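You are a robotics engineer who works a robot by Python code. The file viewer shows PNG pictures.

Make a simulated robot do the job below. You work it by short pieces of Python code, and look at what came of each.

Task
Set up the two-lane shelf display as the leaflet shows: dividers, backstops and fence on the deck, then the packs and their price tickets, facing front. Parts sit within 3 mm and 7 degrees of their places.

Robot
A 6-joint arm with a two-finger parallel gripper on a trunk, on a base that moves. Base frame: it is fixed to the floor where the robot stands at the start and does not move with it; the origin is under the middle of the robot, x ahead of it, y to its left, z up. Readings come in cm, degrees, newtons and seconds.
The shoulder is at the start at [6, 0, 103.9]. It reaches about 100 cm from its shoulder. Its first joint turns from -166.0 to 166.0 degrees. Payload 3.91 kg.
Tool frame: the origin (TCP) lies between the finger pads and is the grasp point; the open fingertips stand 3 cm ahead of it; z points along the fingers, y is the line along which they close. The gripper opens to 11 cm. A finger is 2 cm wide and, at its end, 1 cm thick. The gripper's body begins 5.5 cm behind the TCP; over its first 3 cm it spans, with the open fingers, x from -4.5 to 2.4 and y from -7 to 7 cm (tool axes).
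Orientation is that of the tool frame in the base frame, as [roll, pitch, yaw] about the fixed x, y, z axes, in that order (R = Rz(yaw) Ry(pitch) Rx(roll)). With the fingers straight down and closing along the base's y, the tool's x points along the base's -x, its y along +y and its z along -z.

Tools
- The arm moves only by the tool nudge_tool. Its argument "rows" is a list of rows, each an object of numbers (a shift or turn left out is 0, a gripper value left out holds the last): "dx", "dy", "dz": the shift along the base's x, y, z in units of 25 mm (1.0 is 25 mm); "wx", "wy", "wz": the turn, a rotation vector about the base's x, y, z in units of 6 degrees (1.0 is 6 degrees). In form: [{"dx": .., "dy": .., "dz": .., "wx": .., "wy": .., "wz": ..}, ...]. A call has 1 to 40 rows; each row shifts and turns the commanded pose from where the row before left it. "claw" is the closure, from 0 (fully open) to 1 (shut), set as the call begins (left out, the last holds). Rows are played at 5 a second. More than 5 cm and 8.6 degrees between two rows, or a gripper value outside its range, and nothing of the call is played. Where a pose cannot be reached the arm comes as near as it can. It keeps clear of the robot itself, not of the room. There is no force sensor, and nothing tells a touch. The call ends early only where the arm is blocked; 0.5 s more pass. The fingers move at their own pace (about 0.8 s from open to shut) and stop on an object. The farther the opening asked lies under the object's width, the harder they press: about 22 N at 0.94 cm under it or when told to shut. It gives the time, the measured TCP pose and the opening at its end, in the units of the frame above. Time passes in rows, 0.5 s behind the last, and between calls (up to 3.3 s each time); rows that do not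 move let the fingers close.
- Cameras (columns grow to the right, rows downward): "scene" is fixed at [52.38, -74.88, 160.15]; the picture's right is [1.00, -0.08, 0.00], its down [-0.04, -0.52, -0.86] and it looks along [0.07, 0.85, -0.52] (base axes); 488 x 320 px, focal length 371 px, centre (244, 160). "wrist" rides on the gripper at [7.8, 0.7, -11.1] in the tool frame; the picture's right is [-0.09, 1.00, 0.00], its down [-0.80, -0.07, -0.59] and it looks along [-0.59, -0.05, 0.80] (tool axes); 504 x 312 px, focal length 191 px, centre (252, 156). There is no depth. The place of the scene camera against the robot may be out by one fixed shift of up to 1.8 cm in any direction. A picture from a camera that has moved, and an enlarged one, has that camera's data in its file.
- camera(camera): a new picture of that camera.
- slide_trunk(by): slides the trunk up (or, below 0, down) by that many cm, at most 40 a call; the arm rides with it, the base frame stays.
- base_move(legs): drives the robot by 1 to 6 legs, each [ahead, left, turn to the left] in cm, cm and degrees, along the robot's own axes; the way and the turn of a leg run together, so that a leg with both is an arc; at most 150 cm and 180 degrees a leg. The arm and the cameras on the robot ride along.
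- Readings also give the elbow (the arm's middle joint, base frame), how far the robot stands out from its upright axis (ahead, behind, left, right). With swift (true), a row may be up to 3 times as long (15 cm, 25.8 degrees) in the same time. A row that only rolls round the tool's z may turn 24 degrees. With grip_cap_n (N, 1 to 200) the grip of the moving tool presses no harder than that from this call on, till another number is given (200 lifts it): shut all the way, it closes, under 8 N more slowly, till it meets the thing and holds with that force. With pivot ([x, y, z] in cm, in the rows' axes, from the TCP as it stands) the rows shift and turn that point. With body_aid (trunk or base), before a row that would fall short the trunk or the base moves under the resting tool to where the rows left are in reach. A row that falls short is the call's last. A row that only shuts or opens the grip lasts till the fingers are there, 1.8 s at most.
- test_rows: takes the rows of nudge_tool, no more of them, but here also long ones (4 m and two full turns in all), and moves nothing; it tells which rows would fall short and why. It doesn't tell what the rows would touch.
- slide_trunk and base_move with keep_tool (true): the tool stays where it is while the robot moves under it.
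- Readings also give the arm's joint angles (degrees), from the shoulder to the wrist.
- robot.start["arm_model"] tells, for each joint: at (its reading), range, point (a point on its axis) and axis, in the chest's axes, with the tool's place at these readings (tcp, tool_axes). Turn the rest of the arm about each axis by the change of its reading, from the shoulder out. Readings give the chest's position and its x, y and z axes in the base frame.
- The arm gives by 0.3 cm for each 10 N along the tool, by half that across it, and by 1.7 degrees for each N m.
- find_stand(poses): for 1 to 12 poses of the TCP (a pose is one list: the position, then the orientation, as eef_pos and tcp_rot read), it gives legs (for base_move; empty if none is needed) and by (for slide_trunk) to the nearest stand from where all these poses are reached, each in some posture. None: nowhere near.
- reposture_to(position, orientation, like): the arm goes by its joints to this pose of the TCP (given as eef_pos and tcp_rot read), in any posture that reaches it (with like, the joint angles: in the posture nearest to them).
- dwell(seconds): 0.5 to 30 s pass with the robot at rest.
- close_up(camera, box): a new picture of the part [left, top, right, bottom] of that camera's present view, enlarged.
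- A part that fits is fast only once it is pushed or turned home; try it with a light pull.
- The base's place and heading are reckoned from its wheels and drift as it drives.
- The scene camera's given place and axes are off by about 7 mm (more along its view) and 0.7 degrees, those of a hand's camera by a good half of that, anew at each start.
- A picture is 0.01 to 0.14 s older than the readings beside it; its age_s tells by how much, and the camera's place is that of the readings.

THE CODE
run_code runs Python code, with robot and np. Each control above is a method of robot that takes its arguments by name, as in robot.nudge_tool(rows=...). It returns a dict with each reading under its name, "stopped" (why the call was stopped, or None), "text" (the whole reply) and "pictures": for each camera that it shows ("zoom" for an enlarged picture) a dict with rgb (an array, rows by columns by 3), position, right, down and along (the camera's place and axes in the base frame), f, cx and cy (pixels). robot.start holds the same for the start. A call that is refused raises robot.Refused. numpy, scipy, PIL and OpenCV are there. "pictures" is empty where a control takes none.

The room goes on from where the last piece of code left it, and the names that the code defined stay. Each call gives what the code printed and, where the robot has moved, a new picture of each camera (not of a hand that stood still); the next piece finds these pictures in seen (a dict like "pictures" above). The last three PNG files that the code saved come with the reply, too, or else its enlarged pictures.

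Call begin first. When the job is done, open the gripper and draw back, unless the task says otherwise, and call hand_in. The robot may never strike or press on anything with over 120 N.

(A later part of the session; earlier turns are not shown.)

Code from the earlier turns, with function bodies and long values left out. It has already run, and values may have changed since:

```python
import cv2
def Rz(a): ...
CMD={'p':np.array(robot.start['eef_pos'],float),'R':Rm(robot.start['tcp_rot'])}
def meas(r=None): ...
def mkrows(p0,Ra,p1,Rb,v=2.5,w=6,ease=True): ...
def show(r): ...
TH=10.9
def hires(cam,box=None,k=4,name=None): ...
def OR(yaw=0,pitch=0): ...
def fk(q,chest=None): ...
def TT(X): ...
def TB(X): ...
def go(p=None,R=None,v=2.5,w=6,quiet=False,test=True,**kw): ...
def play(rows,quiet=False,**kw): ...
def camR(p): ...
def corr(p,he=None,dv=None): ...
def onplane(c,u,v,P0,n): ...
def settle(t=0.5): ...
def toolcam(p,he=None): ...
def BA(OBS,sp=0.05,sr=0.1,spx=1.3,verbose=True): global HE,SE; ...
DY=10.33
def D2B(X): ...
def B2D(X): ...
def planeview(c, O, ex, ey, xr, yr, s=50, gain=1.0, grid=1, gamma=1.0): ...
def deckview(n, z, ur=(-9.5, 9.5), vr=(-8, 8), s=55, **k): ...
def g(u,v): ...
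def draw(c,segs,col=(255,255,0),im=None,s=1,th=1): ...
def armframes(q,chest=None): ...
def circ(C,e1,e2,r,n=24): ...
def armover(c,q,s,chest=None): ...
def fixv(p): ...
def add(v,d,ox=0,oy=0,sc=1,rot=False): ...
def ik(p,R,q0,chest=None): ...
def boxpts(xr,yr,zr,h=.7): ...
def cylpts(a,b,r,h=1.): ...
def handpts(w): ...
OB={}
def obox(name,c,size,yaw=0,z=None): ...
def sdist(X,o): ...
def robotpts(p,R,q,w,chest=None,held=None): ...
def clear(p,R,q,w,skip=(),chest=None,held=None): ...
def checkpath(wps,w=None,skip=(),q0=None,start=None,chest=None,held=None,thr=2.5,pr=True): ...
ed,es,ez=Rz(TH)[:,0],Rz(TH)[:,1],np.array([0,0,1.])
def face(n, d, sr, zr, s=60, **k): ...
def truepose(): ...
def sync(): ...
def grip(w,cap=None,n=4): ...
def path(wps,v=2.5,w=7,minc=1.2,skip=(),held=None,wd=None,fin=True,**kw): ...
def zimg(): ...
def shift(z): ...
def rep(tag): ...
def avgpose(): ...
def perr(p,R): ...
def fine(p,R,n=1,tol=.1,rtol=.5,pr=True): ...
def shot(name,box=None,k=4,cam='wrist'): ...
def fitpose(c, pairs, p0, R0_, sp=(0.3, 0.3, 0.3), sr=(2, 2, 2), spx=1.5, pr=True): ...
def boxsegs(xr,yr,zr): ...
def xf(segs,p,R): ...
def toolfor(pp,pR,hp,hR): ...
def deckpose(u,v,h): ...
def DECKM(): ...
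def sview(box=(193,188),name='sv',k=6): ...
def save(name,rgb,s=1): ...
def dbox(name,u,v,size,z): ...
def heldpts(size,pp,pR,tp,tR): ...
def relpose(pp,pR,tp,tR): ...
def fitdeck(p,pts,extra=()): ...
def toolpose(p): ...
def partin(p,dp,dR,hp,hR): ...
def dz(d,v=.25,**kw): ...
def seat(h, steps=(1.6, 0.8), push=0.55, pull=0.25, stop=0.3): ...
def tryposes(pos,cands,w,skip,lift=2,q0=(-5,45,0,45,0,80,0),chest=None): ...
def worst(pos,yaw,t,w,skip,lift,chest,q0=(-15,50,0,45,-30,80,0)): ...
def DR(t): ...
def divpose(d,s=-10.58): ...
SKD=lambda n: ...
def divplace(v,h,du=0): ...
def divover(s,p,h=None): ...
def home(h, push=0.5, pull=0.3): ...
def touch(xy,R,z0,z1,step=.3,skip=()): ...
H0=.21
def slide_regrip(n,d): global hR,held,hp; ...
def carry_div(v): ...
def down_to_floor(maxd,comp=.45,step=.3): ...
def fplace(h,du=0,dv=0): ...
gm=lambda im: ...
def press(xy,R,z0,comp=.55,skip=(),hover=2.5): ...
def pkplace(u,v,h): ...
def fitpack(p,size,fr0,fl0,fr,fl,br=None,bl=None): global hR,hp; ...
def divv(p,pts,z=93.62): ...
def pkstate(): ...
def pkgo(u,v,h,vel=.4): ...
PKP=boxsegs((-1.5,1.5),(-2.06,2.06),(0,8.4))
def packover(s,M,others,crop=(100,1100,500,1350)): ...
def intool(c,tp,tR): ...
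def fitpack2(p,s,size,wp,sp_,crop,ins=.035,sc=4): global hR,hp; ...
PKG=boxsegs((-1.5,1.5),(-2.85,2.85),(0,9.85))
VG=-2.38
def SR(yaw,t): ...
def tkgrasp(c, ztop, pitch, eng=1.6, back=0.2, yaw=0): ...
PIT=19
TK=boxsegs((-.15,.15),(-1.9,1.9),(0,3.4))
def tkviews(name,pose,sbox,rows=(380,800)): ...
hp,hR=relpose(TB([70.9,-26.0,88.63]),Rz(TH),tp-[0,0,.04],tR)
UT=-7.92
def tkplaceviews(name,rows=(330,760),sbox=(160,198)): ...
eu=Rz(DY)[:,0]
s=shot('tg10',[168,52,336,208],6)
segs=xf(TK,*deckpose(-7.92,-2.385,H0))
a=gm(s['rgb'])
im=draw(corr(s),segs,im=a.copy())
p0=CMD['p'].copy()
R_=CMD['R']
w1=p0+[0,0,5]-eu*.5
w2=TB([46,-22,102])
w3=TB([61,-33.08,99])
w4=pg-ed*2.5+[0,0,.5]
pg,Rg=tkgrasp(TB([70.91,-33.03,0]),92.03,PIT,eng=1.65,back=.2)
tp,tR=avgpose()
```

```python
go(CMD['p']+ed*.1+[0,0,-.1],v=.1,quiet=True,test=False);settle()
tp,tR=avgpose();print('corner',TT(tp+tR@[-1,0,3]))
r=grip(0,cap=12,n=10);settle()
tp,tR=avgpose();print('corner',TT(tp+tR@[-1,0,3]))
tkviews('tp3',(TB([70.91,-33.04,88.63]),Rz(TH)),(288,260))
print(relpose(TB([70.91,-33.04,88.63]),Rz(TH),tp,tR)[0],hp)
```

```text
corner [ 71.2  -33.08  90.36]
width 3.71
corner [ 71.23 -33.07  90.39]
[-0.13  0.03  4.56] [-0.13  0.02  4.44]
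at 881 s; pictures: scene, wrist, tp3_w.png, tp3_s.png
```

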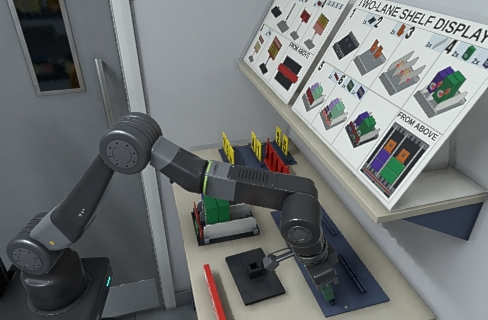

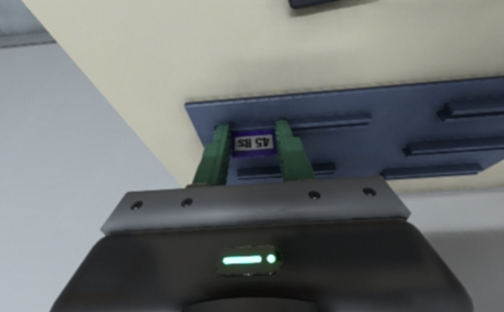

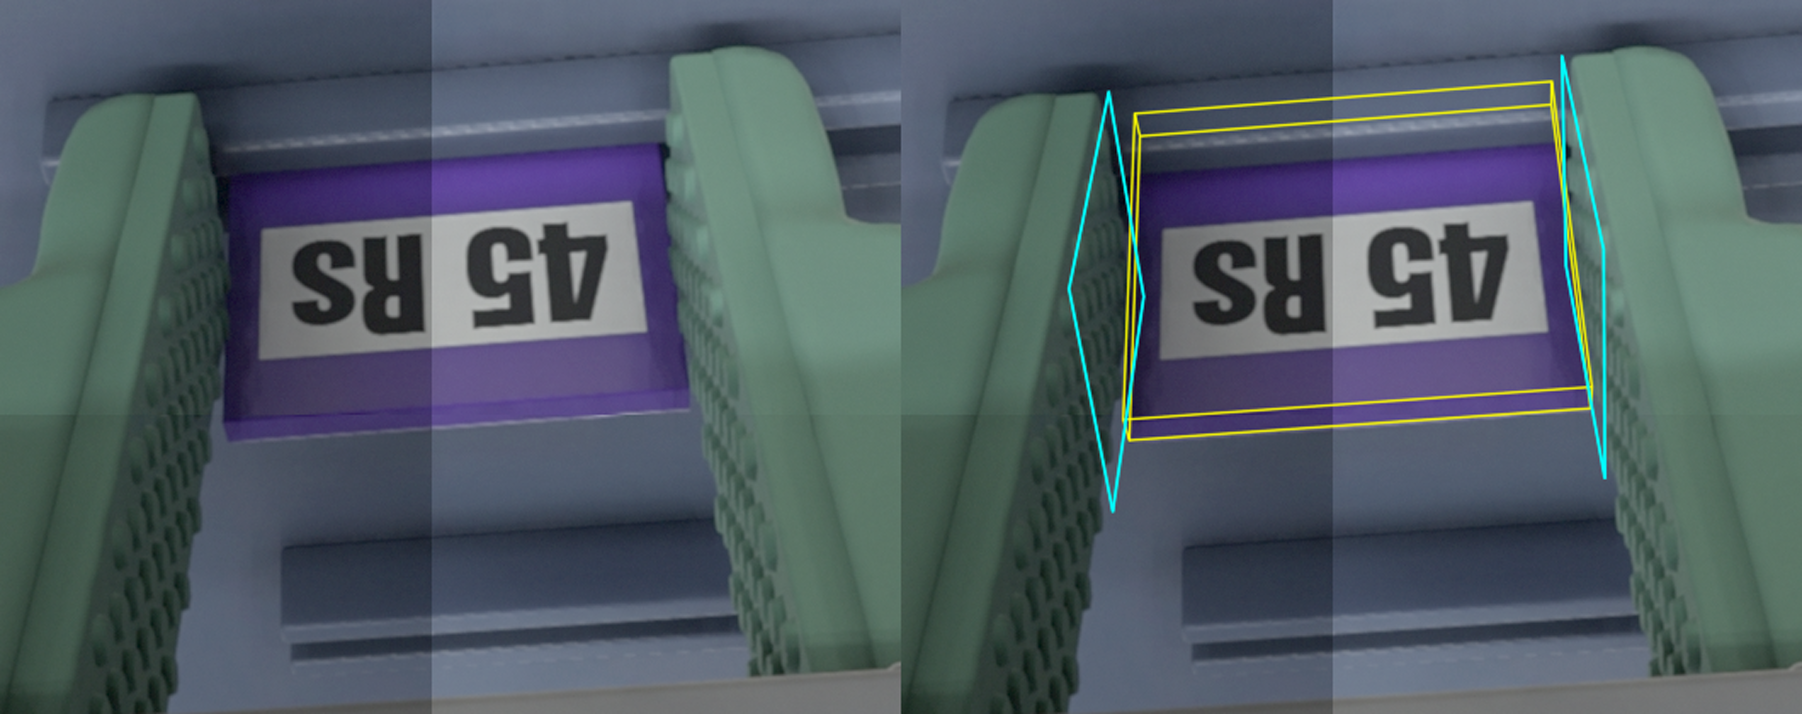

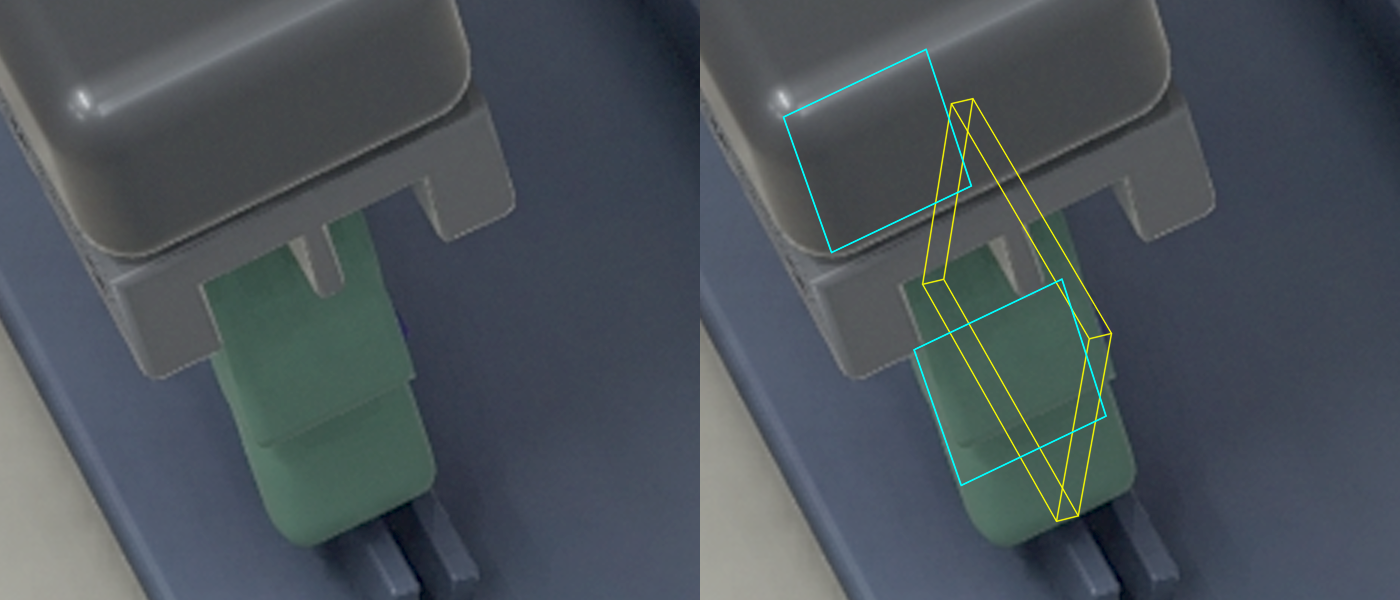

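```python
hp=np.array([-.13,.02,4.53])
HELD=hp+boxpts((-.15,.15),(-1.9,1.9),(0,3.4),.3)@hR.T
del OB['TP']
p0=CMD['p'].copy()
path([(p0+[0,0,1.2],Rg)],v=.5,minc=.45,fin=False)
e,er=perr(CMD['p'],Rg);print(e,er);assert abs(e[2])<.2
p0=CMD['p'].copy()
pa,Ra=pkplace(UT-2.5,3.17,7)
pb,Rb=pkplace(UT-.7,3.17,1.7)
wps=[(p0-ed*2+[0,0,.2],Rg),(TB([61,-33,100]),Rg),(TB([44,-20,101]),Rg),(pkplace(UT-3.5,-3,8)[0],Ra),(pa,Ra),(pkplace(UT-1.5,3.17,3)[0],Rb),(pb,Rb)]
path(wps,v=1.8,w=5,minc=.25,held=HELD)
pkstate()
tkplaceviews('tp5',sbox=(158,186))
```

```text
q end [ 12.81  49.91   0.    46.56   8.28  66.28 -25.89] | min|q5| 65.5 | limit margin 44.6
  close: [('fingers', 'railT', 1.0, 0, 0.5), ('fore', 'shelf', 1.6, 0, 1.0), ('fingers', 'tray', 1.6, 0, 0.5), ('fingers', 'table', 2.3, 0, 0.5)]
t 882.4 pos [74.34, -19.31, 93.99] rot [179.8, 19.0, -169.0] w 3.71 q [12.8, 49.7, 0.0, 46.8, 8.4, 66.2, -26.1] stop None
[-0.05 -0.01  0.05] [ 0.18 -0.02  0.24]
q end [-26.03   7.2    0.   111.35  -7.13  43.49  20.09] | min|q5| 43.5 | limit margin 40.7
  close: [('held', 'deck', 0.4, 6, 1.0), ('held', 'railT', 0.5, 0, 0.5), ('fingers', 'TG', 0.8, 6, 1.0), ('fingers', 'FN', 0.9, 6, 1.0), ('held', 'FN', 1.0, 6, 1.0), ('held', 'tray', 1.2, 0, 0.5), ('fingers', 'DM', 1.7, 6, 1.0), ('fingers', 'DL', 1.7, 6, 1.0), ('held', 'TG', 1.8, 6, 1.0), ('held', 'DL', 1.9, 6, 1.0), ('held', 'DM', 1.9, 6, 1.0), ('held', 'table', 1.9, 0, 0.5), ('fore', 'shelf', 2.0, 0, 0.5), ('fingers', 'deck', 2.0, 6, 1.0), ('fingers', 'railT', 2.0, 0, 0.5), ('fingers', 'tray', 2.3, 0, 0.5)]
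fine 0 err(table) [0.   0.07 0.02] [-0.03  0.15  0.11]
t 895.0 pos [42.43, 8.76, 94.74] rot [179.9, 18.6, -169.6] w 3.71 q [-26.2, 7.5, 0.0, 111.2, -7.2, 43.5, 20.2] stop None
   pack at [-8.63  3.24  1.71] turn [-0.03  0.15  0.11]
at 895 s; pictures: scene, wrist, tp5_w.png, tp5_s.png
```

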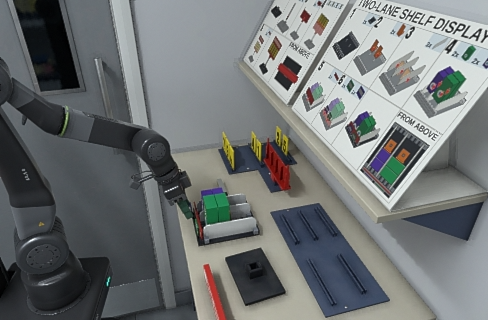

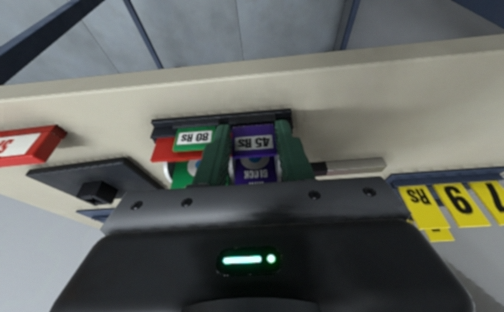

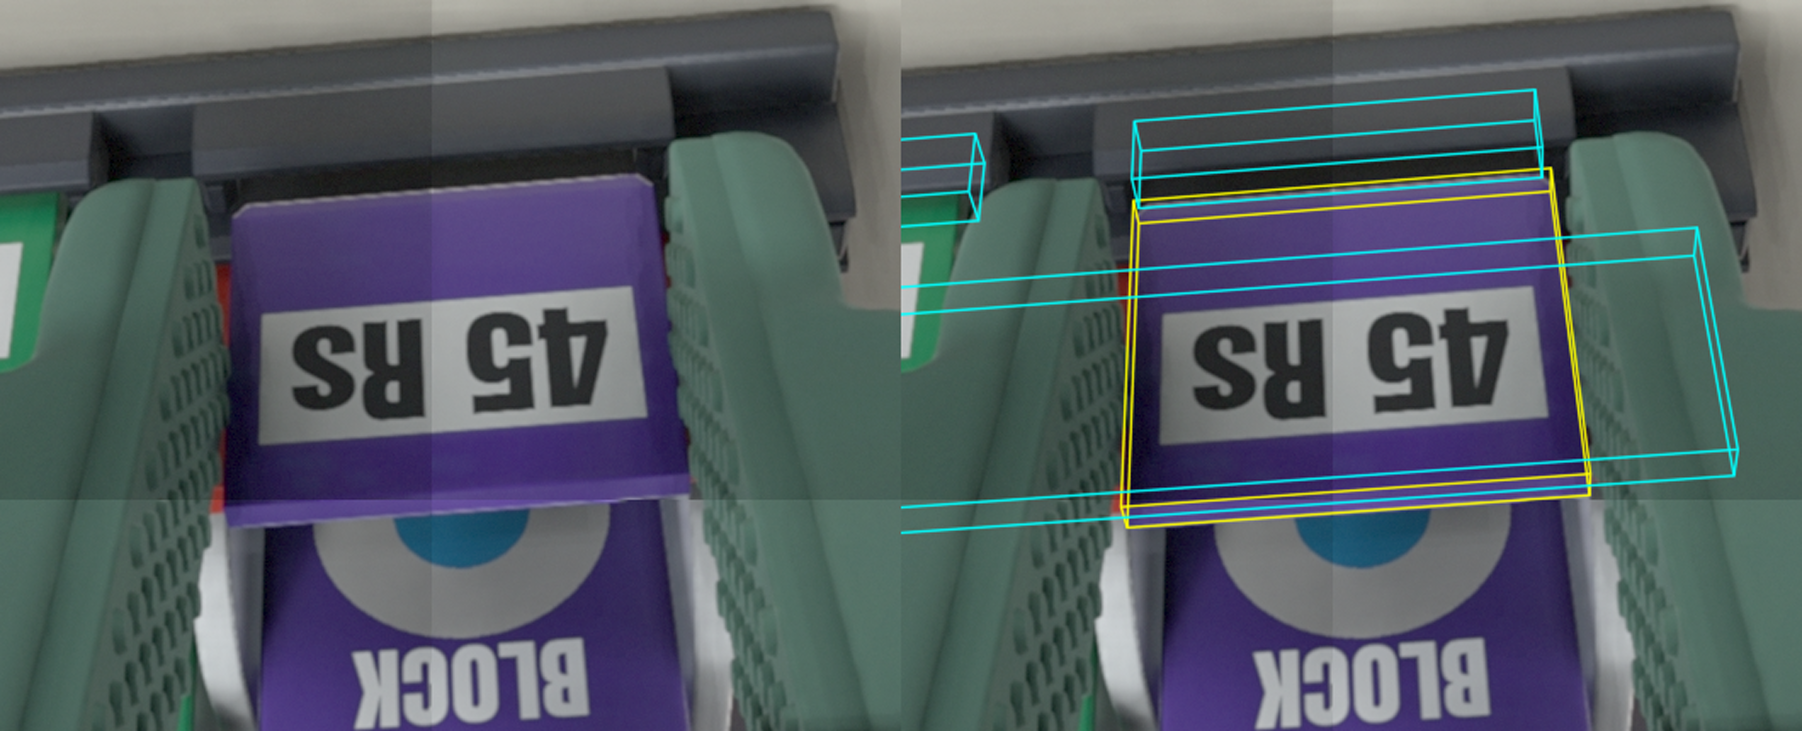

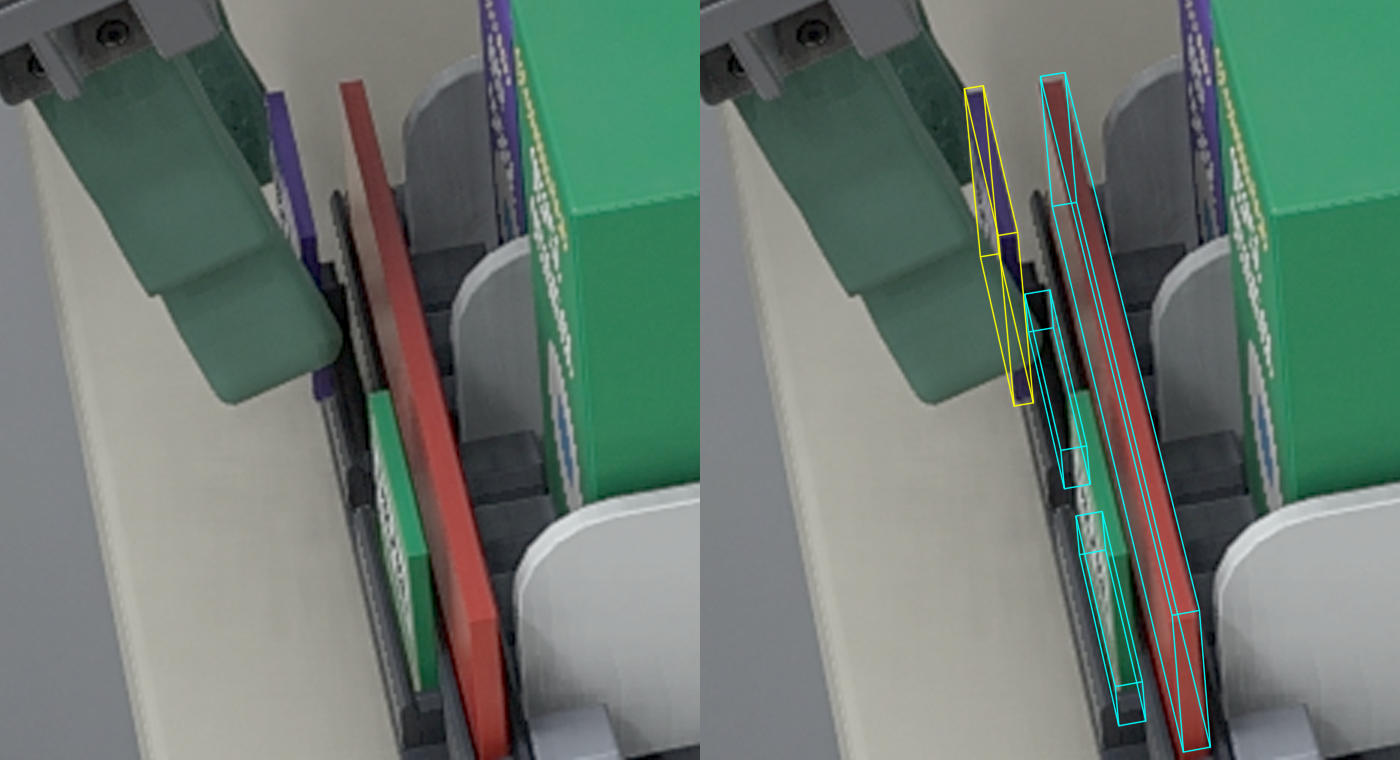

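```python
pkgo(-8.03,3.13,1.5,.2);e=pkgo(-7.98,3.12,1.0,.15);print(e)
tkplaceviews('tp6',sbox=(158,186))
```

```text
pack at [-8.14  3.23  1.47] turn [-0.    0.14  0.12]
   pack at [-8.14  3.21  1.09] turn [-0.    0.19  0.08]
[-0.16  0.09  0.09]
at 899 s; pictures: scene, wrist, tp6_w.png, tp6_s.png
```

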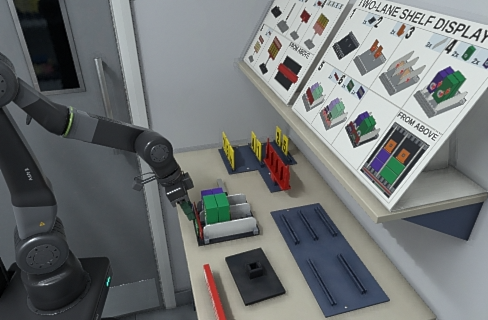

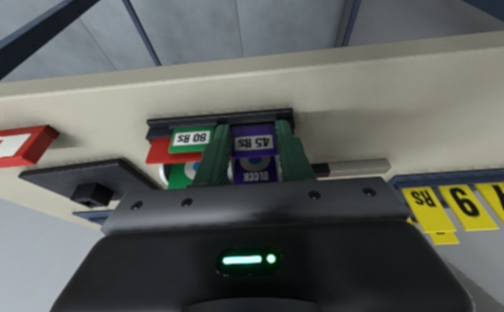

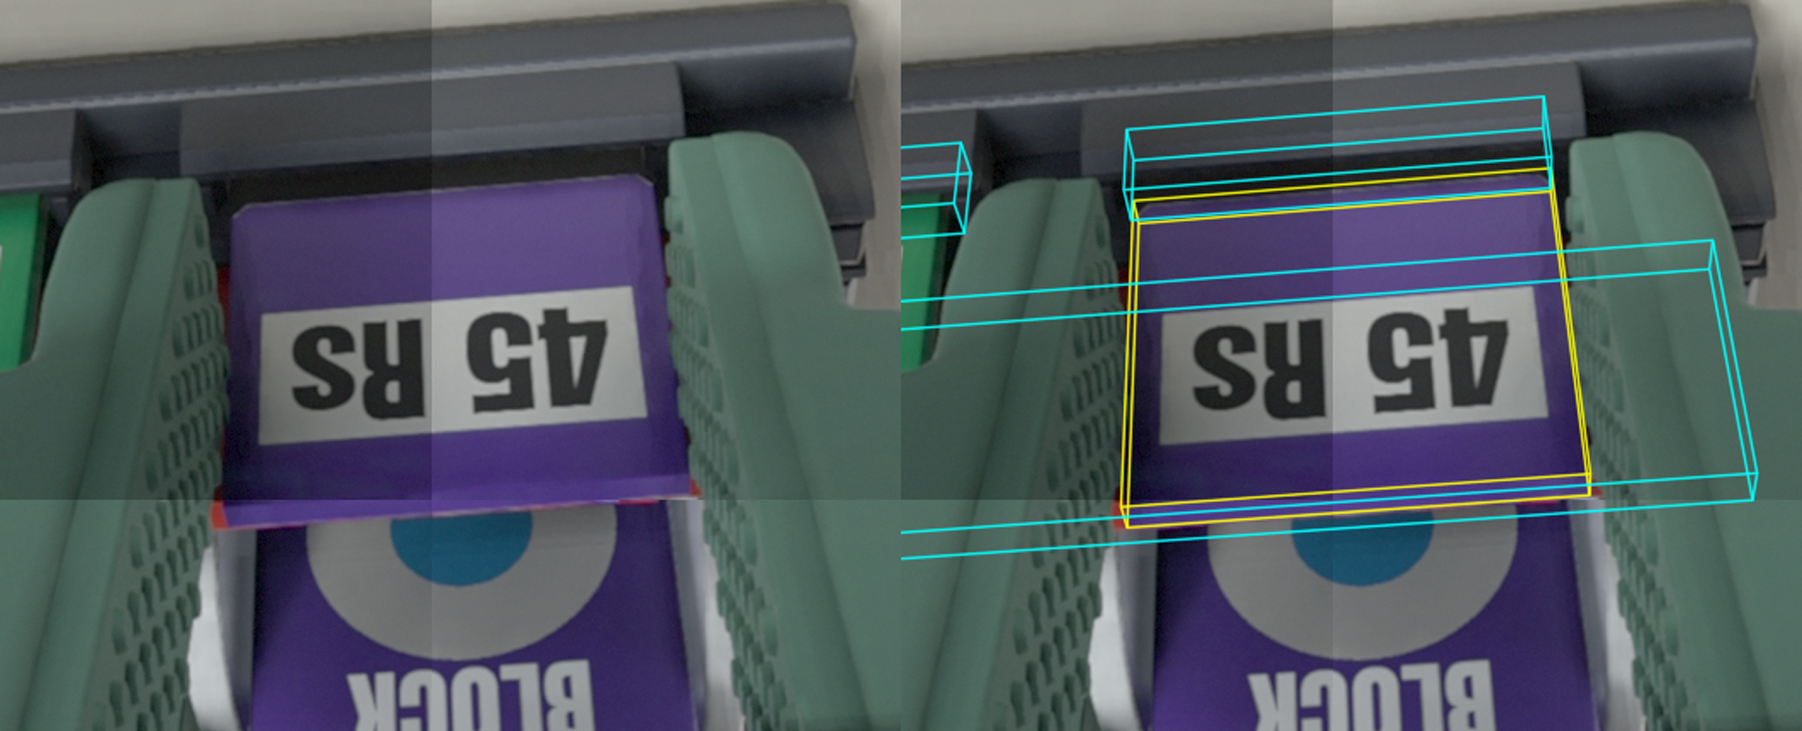

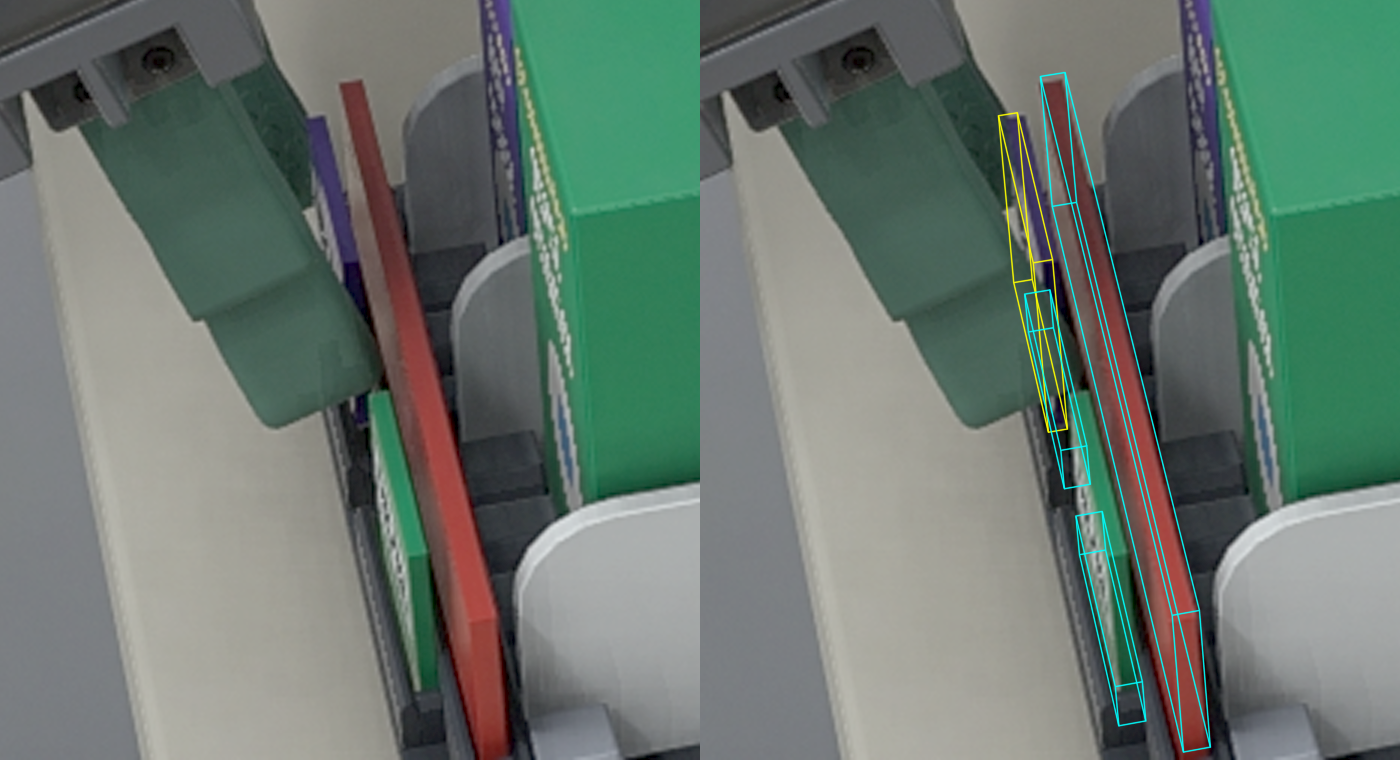

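```python
e=pkgo(-7.95,3.07,.95,.1)
e=pkgo(-7.96,3.07,.55,.08);print(e)
tkplaceviews('tp7',sbox=(158,186))
```

```text
pack at [-8.01  3.14  0.92] turn [-0.03  0.18  0.07]
   pack at [-8.04  3.15  0.66] turn [-0.09  0.17  0.1 ]
[-0.08  0.08  0.11]
at 902 s; pictures: scene, wrist, tp7_w.png, tp7_s.png
```

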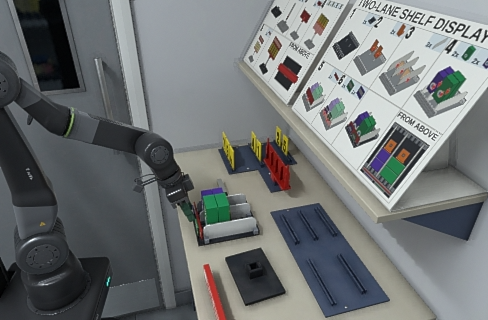

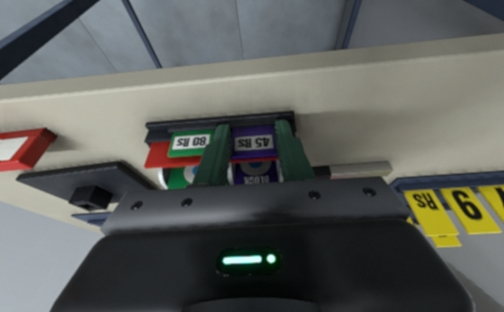

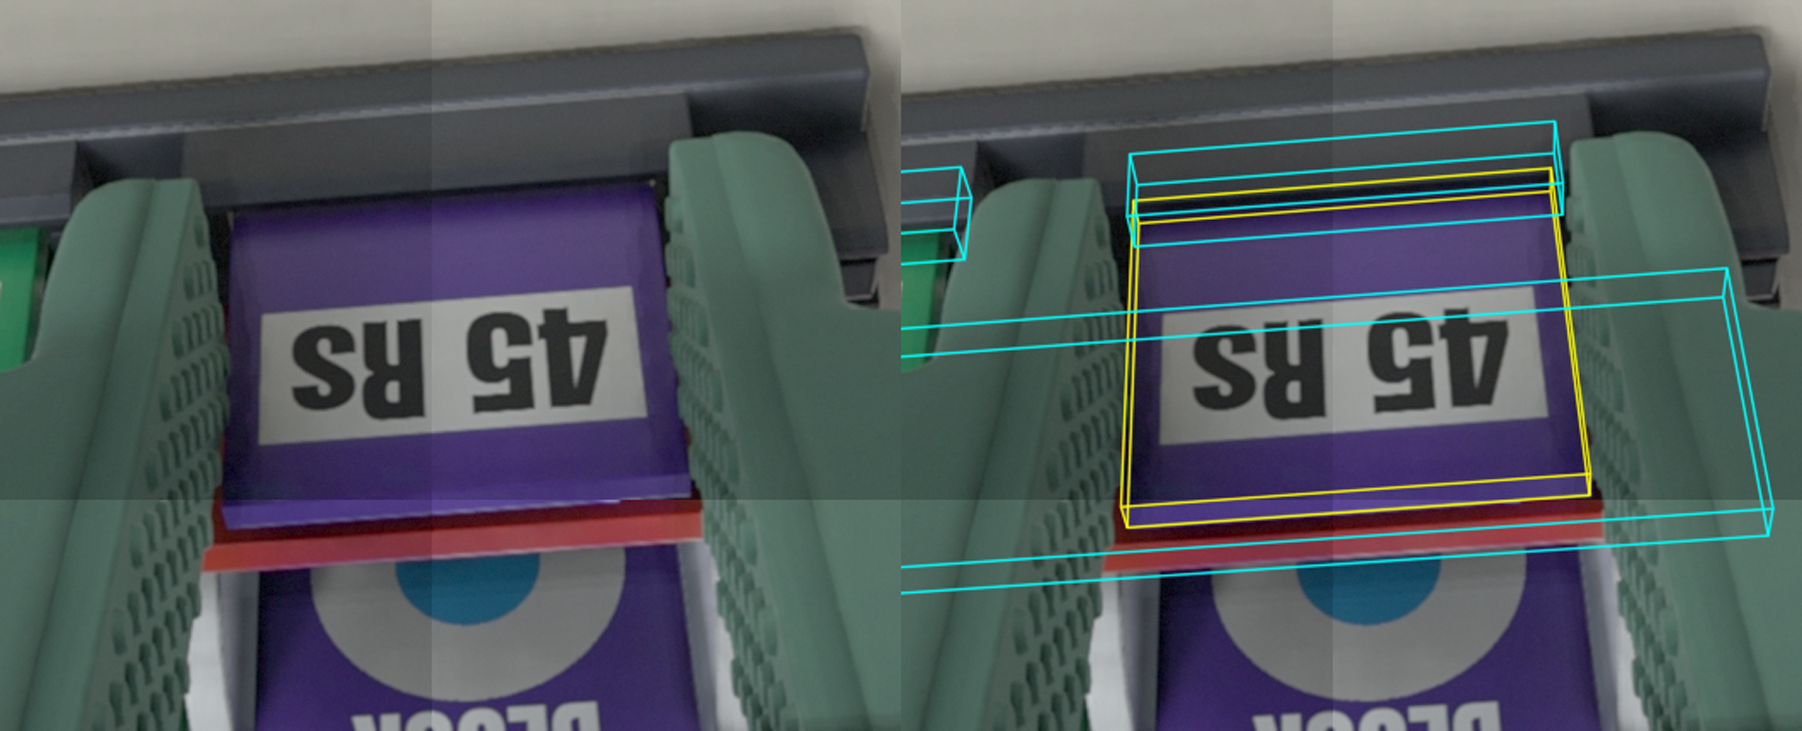

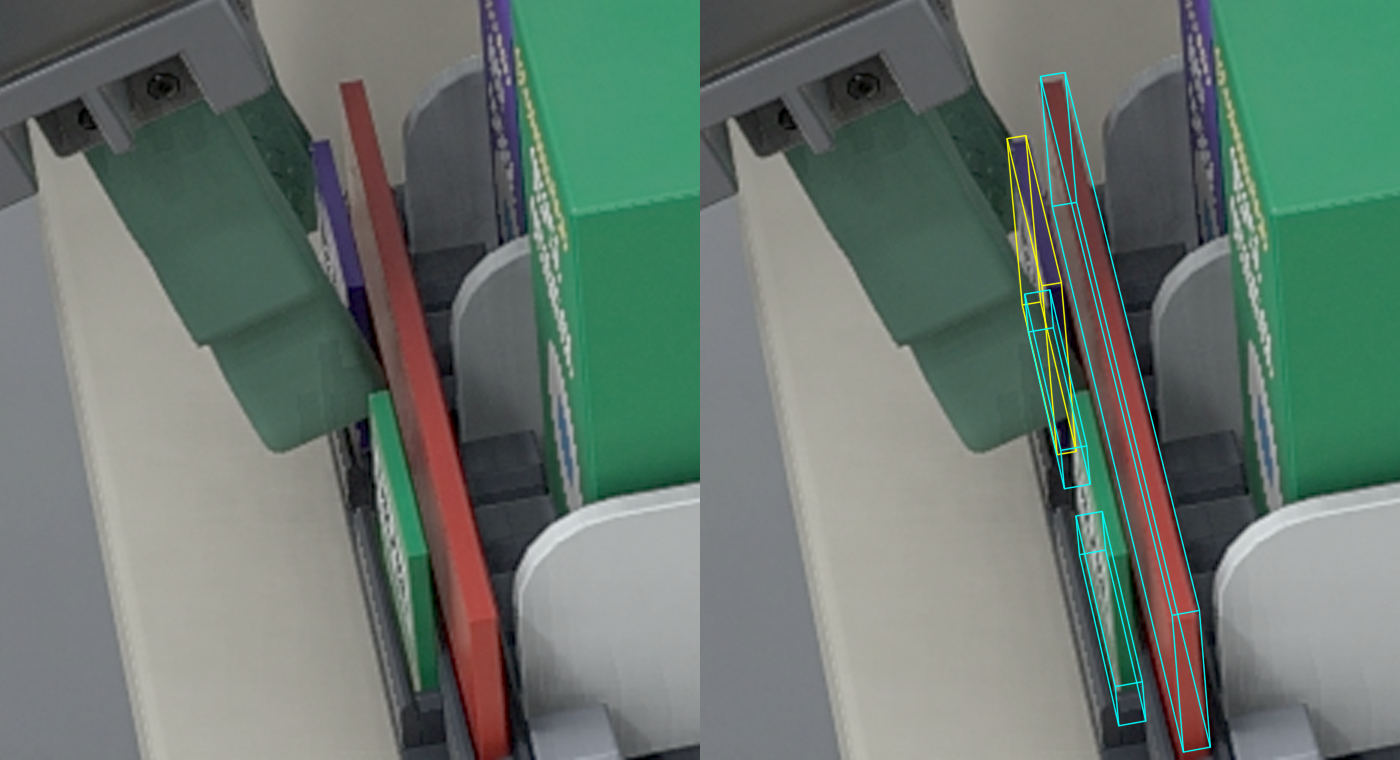

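```python
for h in(.35,.15,0,-.15,-.3,-.45):
    e=pkgo(-7.96,3.07,h,.08);print(h,e)
    if e[2]>.28: break
tkplaceviews('tp8',sbox=(158,186))
```

```text
pack at [-8.02  3.1   0.39] turn [0.   0.16 0.1 ]
0.35 [-0.06  0.03  0.04]
   pack at [-8.01  3.21  0.24] turn [-0.03  0.16  0.12]
0.15 [-0.05  0.14  0.09]
   pack at [-7.89  3.16  0.04] turn [-0.03  0.14  0.1 ]
0 [0.07 0.09 0.04]
   pack at [-7.99  3.22 -0.03] turn [ 0.03 -0.    0.15]
-0.15 [-0.03  0.15  0.12]
   pack at [-7.95  3.21 -0.06] turn [ 0.07 -0.13  0.23]
-0.3 [0.01 0.14 0.24]
   pack at [-7.94  3.22 -0.06] turn [ 0.04 -0.21  0.21]
-0.45 [0.02 0.15 0.39]
at 910 s; pictures: scene, wrist, tp8_w.png, tp8_s.png
```

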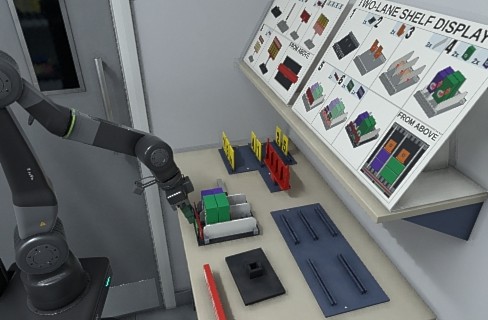

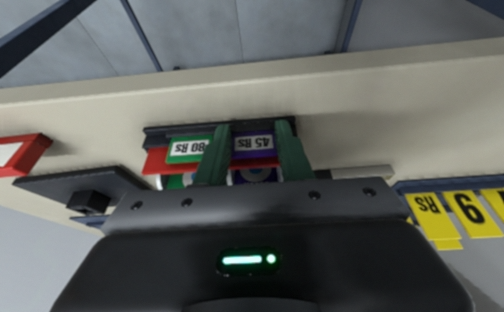

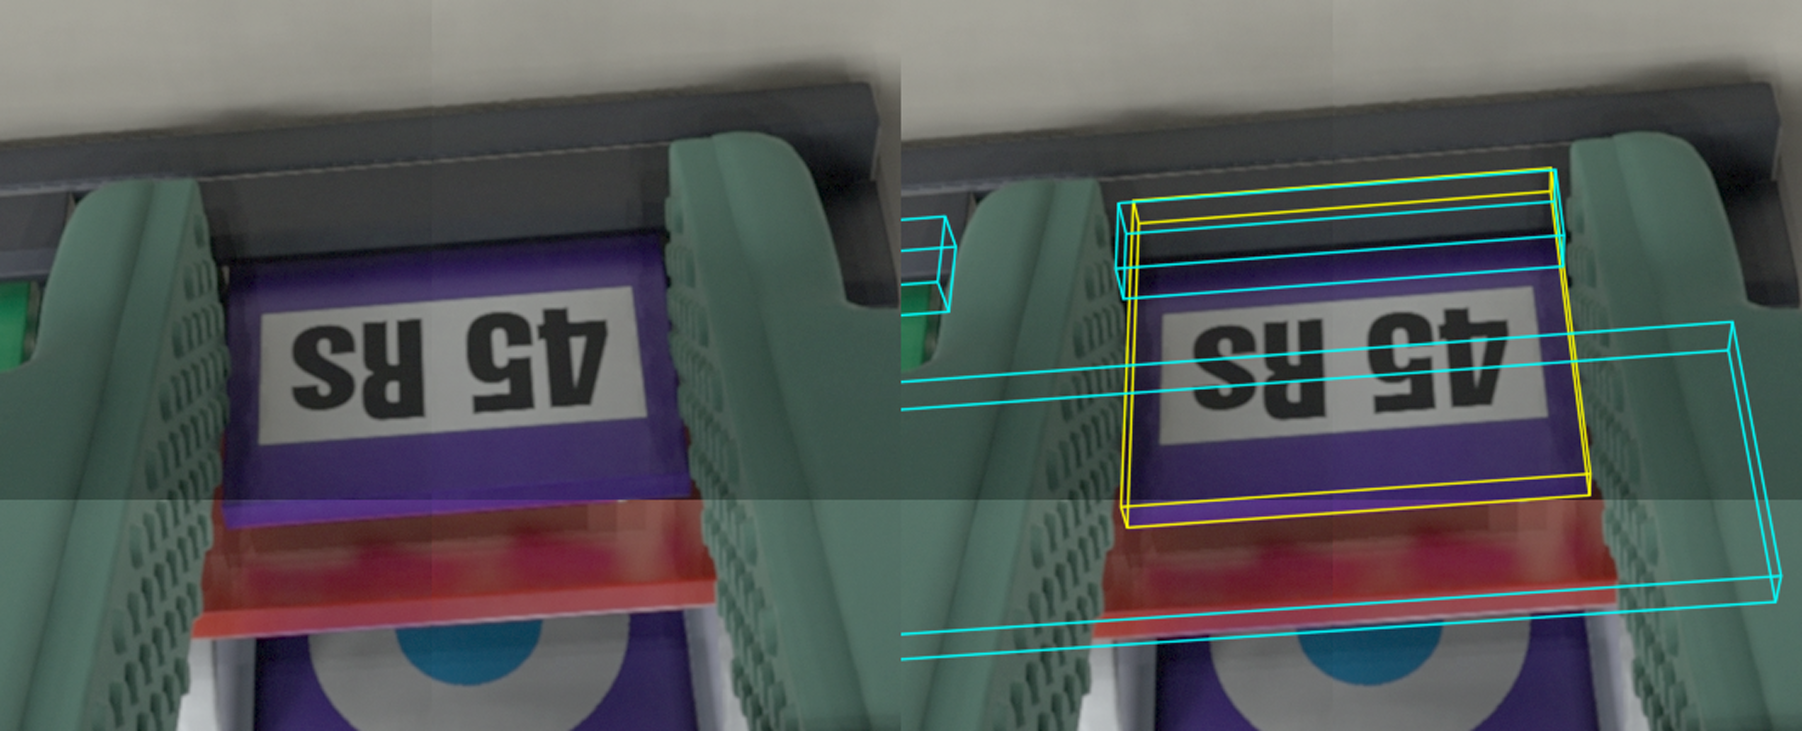

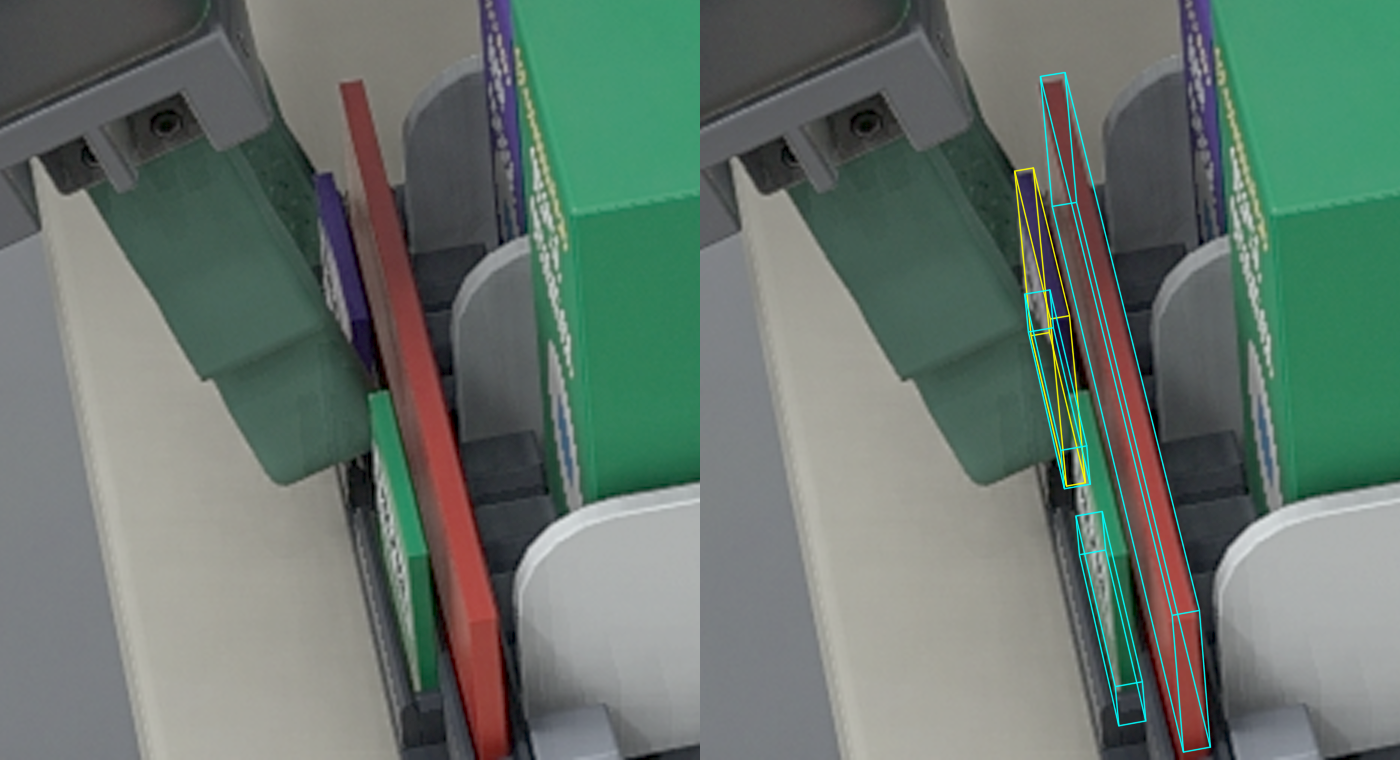

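```python
pkgo(-7.96,3.14,-.08,.08)
grip(4.35,n=7)
p0=CMD['p'].copy();R_=CMD['R']
go(p0-eu*1.2+[0,0,.3],v=.4,quiet=True,test=False)
dbox('TP',-7.92,3.17,(.3,3.8),(.21,3.61))
path([(p0-eu*3+[0,0,2.5],R_)],v=1.2,minc=.3,fin=False)
grip(11,n=6)
p,R=tkgrasp(D2B([-7.92-3.5,.4,0]),92.24+3.5,PIT,yaw=DY-TH)
path([(p,R)],v=1.2,minc=1.0)
s=shot('fin1',[168,52,336,208],6)
def FINAL():
    segs=list(xf(TK,*deckpose(-7.92,-2.385,H0)))+list(xf(TK,*deckpose(-7.92,3.17,H0)))
    segs+=list(xf(boxsegs((-7.43,-7.03),(-6.6,6.6),(1.54,4.21)),*deckpose(0,0,0)))
    for u in(-3.87,-.82):
        segs+=list(xf(PKG,*deckpose(u,VG,H0)))+list(xf(PKP,*deckpose(u,3.17,H0)))
    return segs
a=gm(s['rgb']);im=draw(corr(s),FINAL(),im=a.copy())
save('fin1.png',np.vstack([a[300:800][::-1,::-1],im[300:800][::-1,::-1]]),1.4)
```

```text
pack at [-7.92  3.2  -0.02] turn [-0.08  0.16  0.13]
width 4.37
q end [-26.95   3.69   0.   113.58  -7.37  44.85  21.01] | min|q5| 42.6 | limit margin 38.4
  close: [('fingers', 'TP', 1.7, 0, 0.5), ('fingers', 'TG', 1.7, 0, 0.5), ('fingers', 'deck', 2.2, 0, 0.5), ('fingers', 'FN', 2.3, 0, 0.5)]
t 917.4 pos [40.11, 8.41, 95.4] rot [-179.8, 18.7, -169.5] w 4.37 q [-27.3, 3.6, 0.0, 113.5, -7.6, 45.3, 21.4] stop None
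width 11.01
q end [-21.82   1.86   0.   112.68  -5.02  46.93  14.33] | min|q5| 45.9 | limit margin 38.8
  close: []
fine 0 err(table) [-0.07  0.11  0.04] [-0.12 -0.16  0.16]
t 921.3 pos [40.09, 5.62, 96.65] rot [-179.9, 19.1, -169.5] w 11.01 q [-22.5, 1.7, 0.0, 112.9, -5.5, 46.9, 15.1] stop None
at 921 s; pictures: scene, wrist, fin1.png
```

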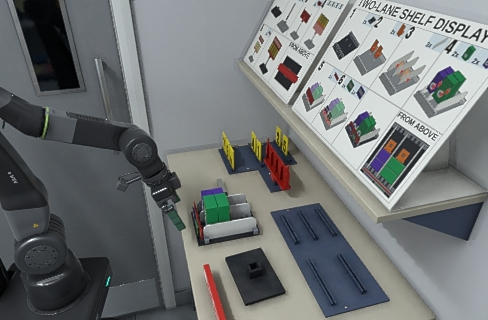

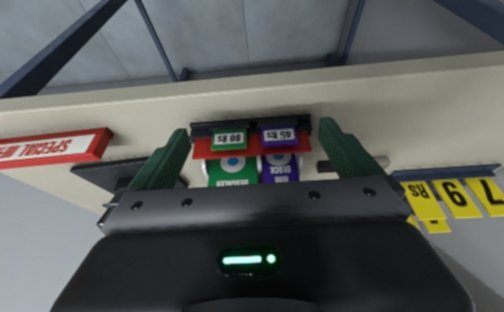

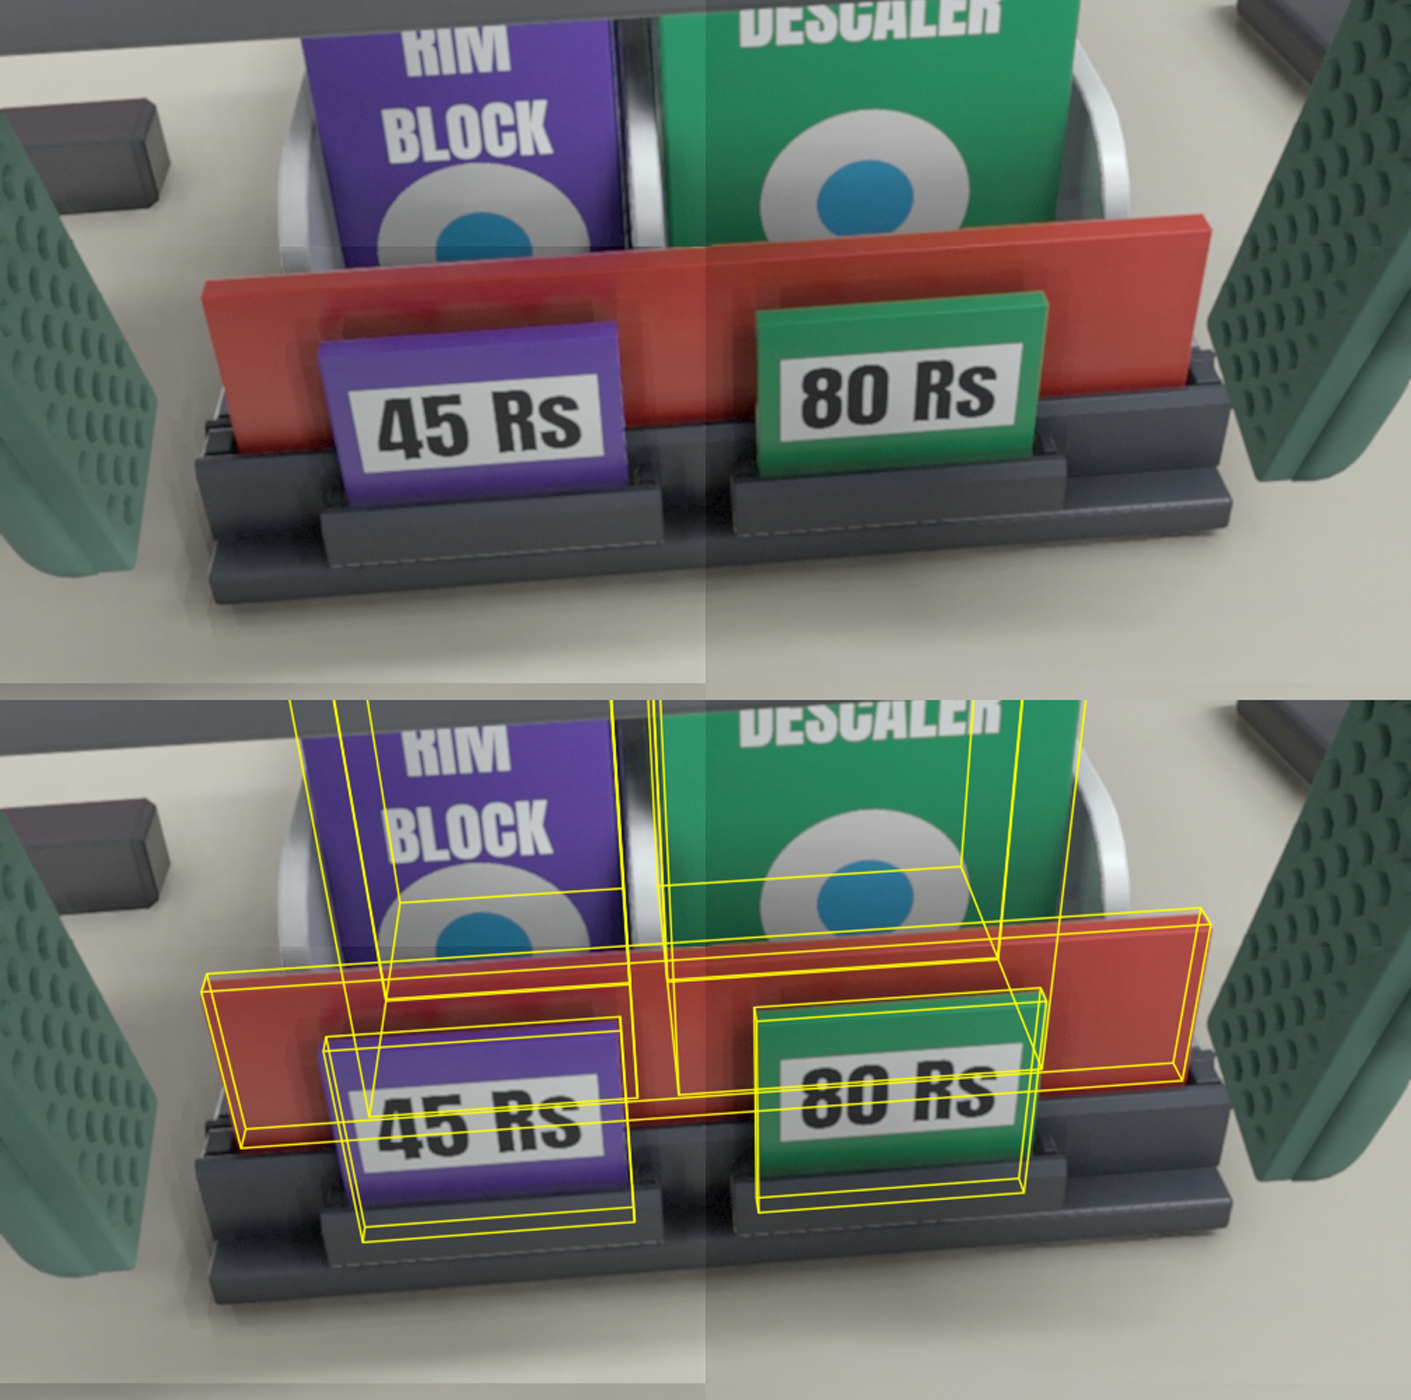

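```python
p0=CMD['p'].copy();R_=CMD['R']
Rv=OR(DY-TH,0)
path([(np.r_[p0[:2],108],R_),(D2B([-3,.5,109]),Rv),(D2B([6.0,.5,107]),Rv)],v=2,w=4,minc=1.8)
s=shot('fin2',[168,0,336,156],6)
a=gm(s['rgb']);im=draw(corr(s),FINAL(),im=a.copy())
save('fin2.png',np.hstack([a[::-1,::-1][:,100:900],im[::-1,::-1][:,100:900]]))
s2=sview((184,186),'fin2s');a=gm(cv2.resize(s2['rgb'],None,fx=2,fy=2,interpolation=cv2.INTER_CUBIC))
save('fin2s.png',np.vstack([a,draw(corr(s2),FINAL(),s=2,im=a.copy())]))
```

```text
q end [-16.42  30.07   0.    58.48   0.06  91.46   6.09] | min|q5| 49.7 | limit margin 23.5
  close: []
fine 0 err(table) [0.08 0.06 0.05] [-0.    0.12  0.15]
t 928.1 pos [58.95, 9.08, 106.94] rot [-180.0, -0.2, -169.6] w 11.01 q [-16.7, 29.9, 0.0, 58.6, 0.1, 91.6, 6.1] stop None
at 928 s; pictures: scene, wrist, fin2.png, fin2s.png
```

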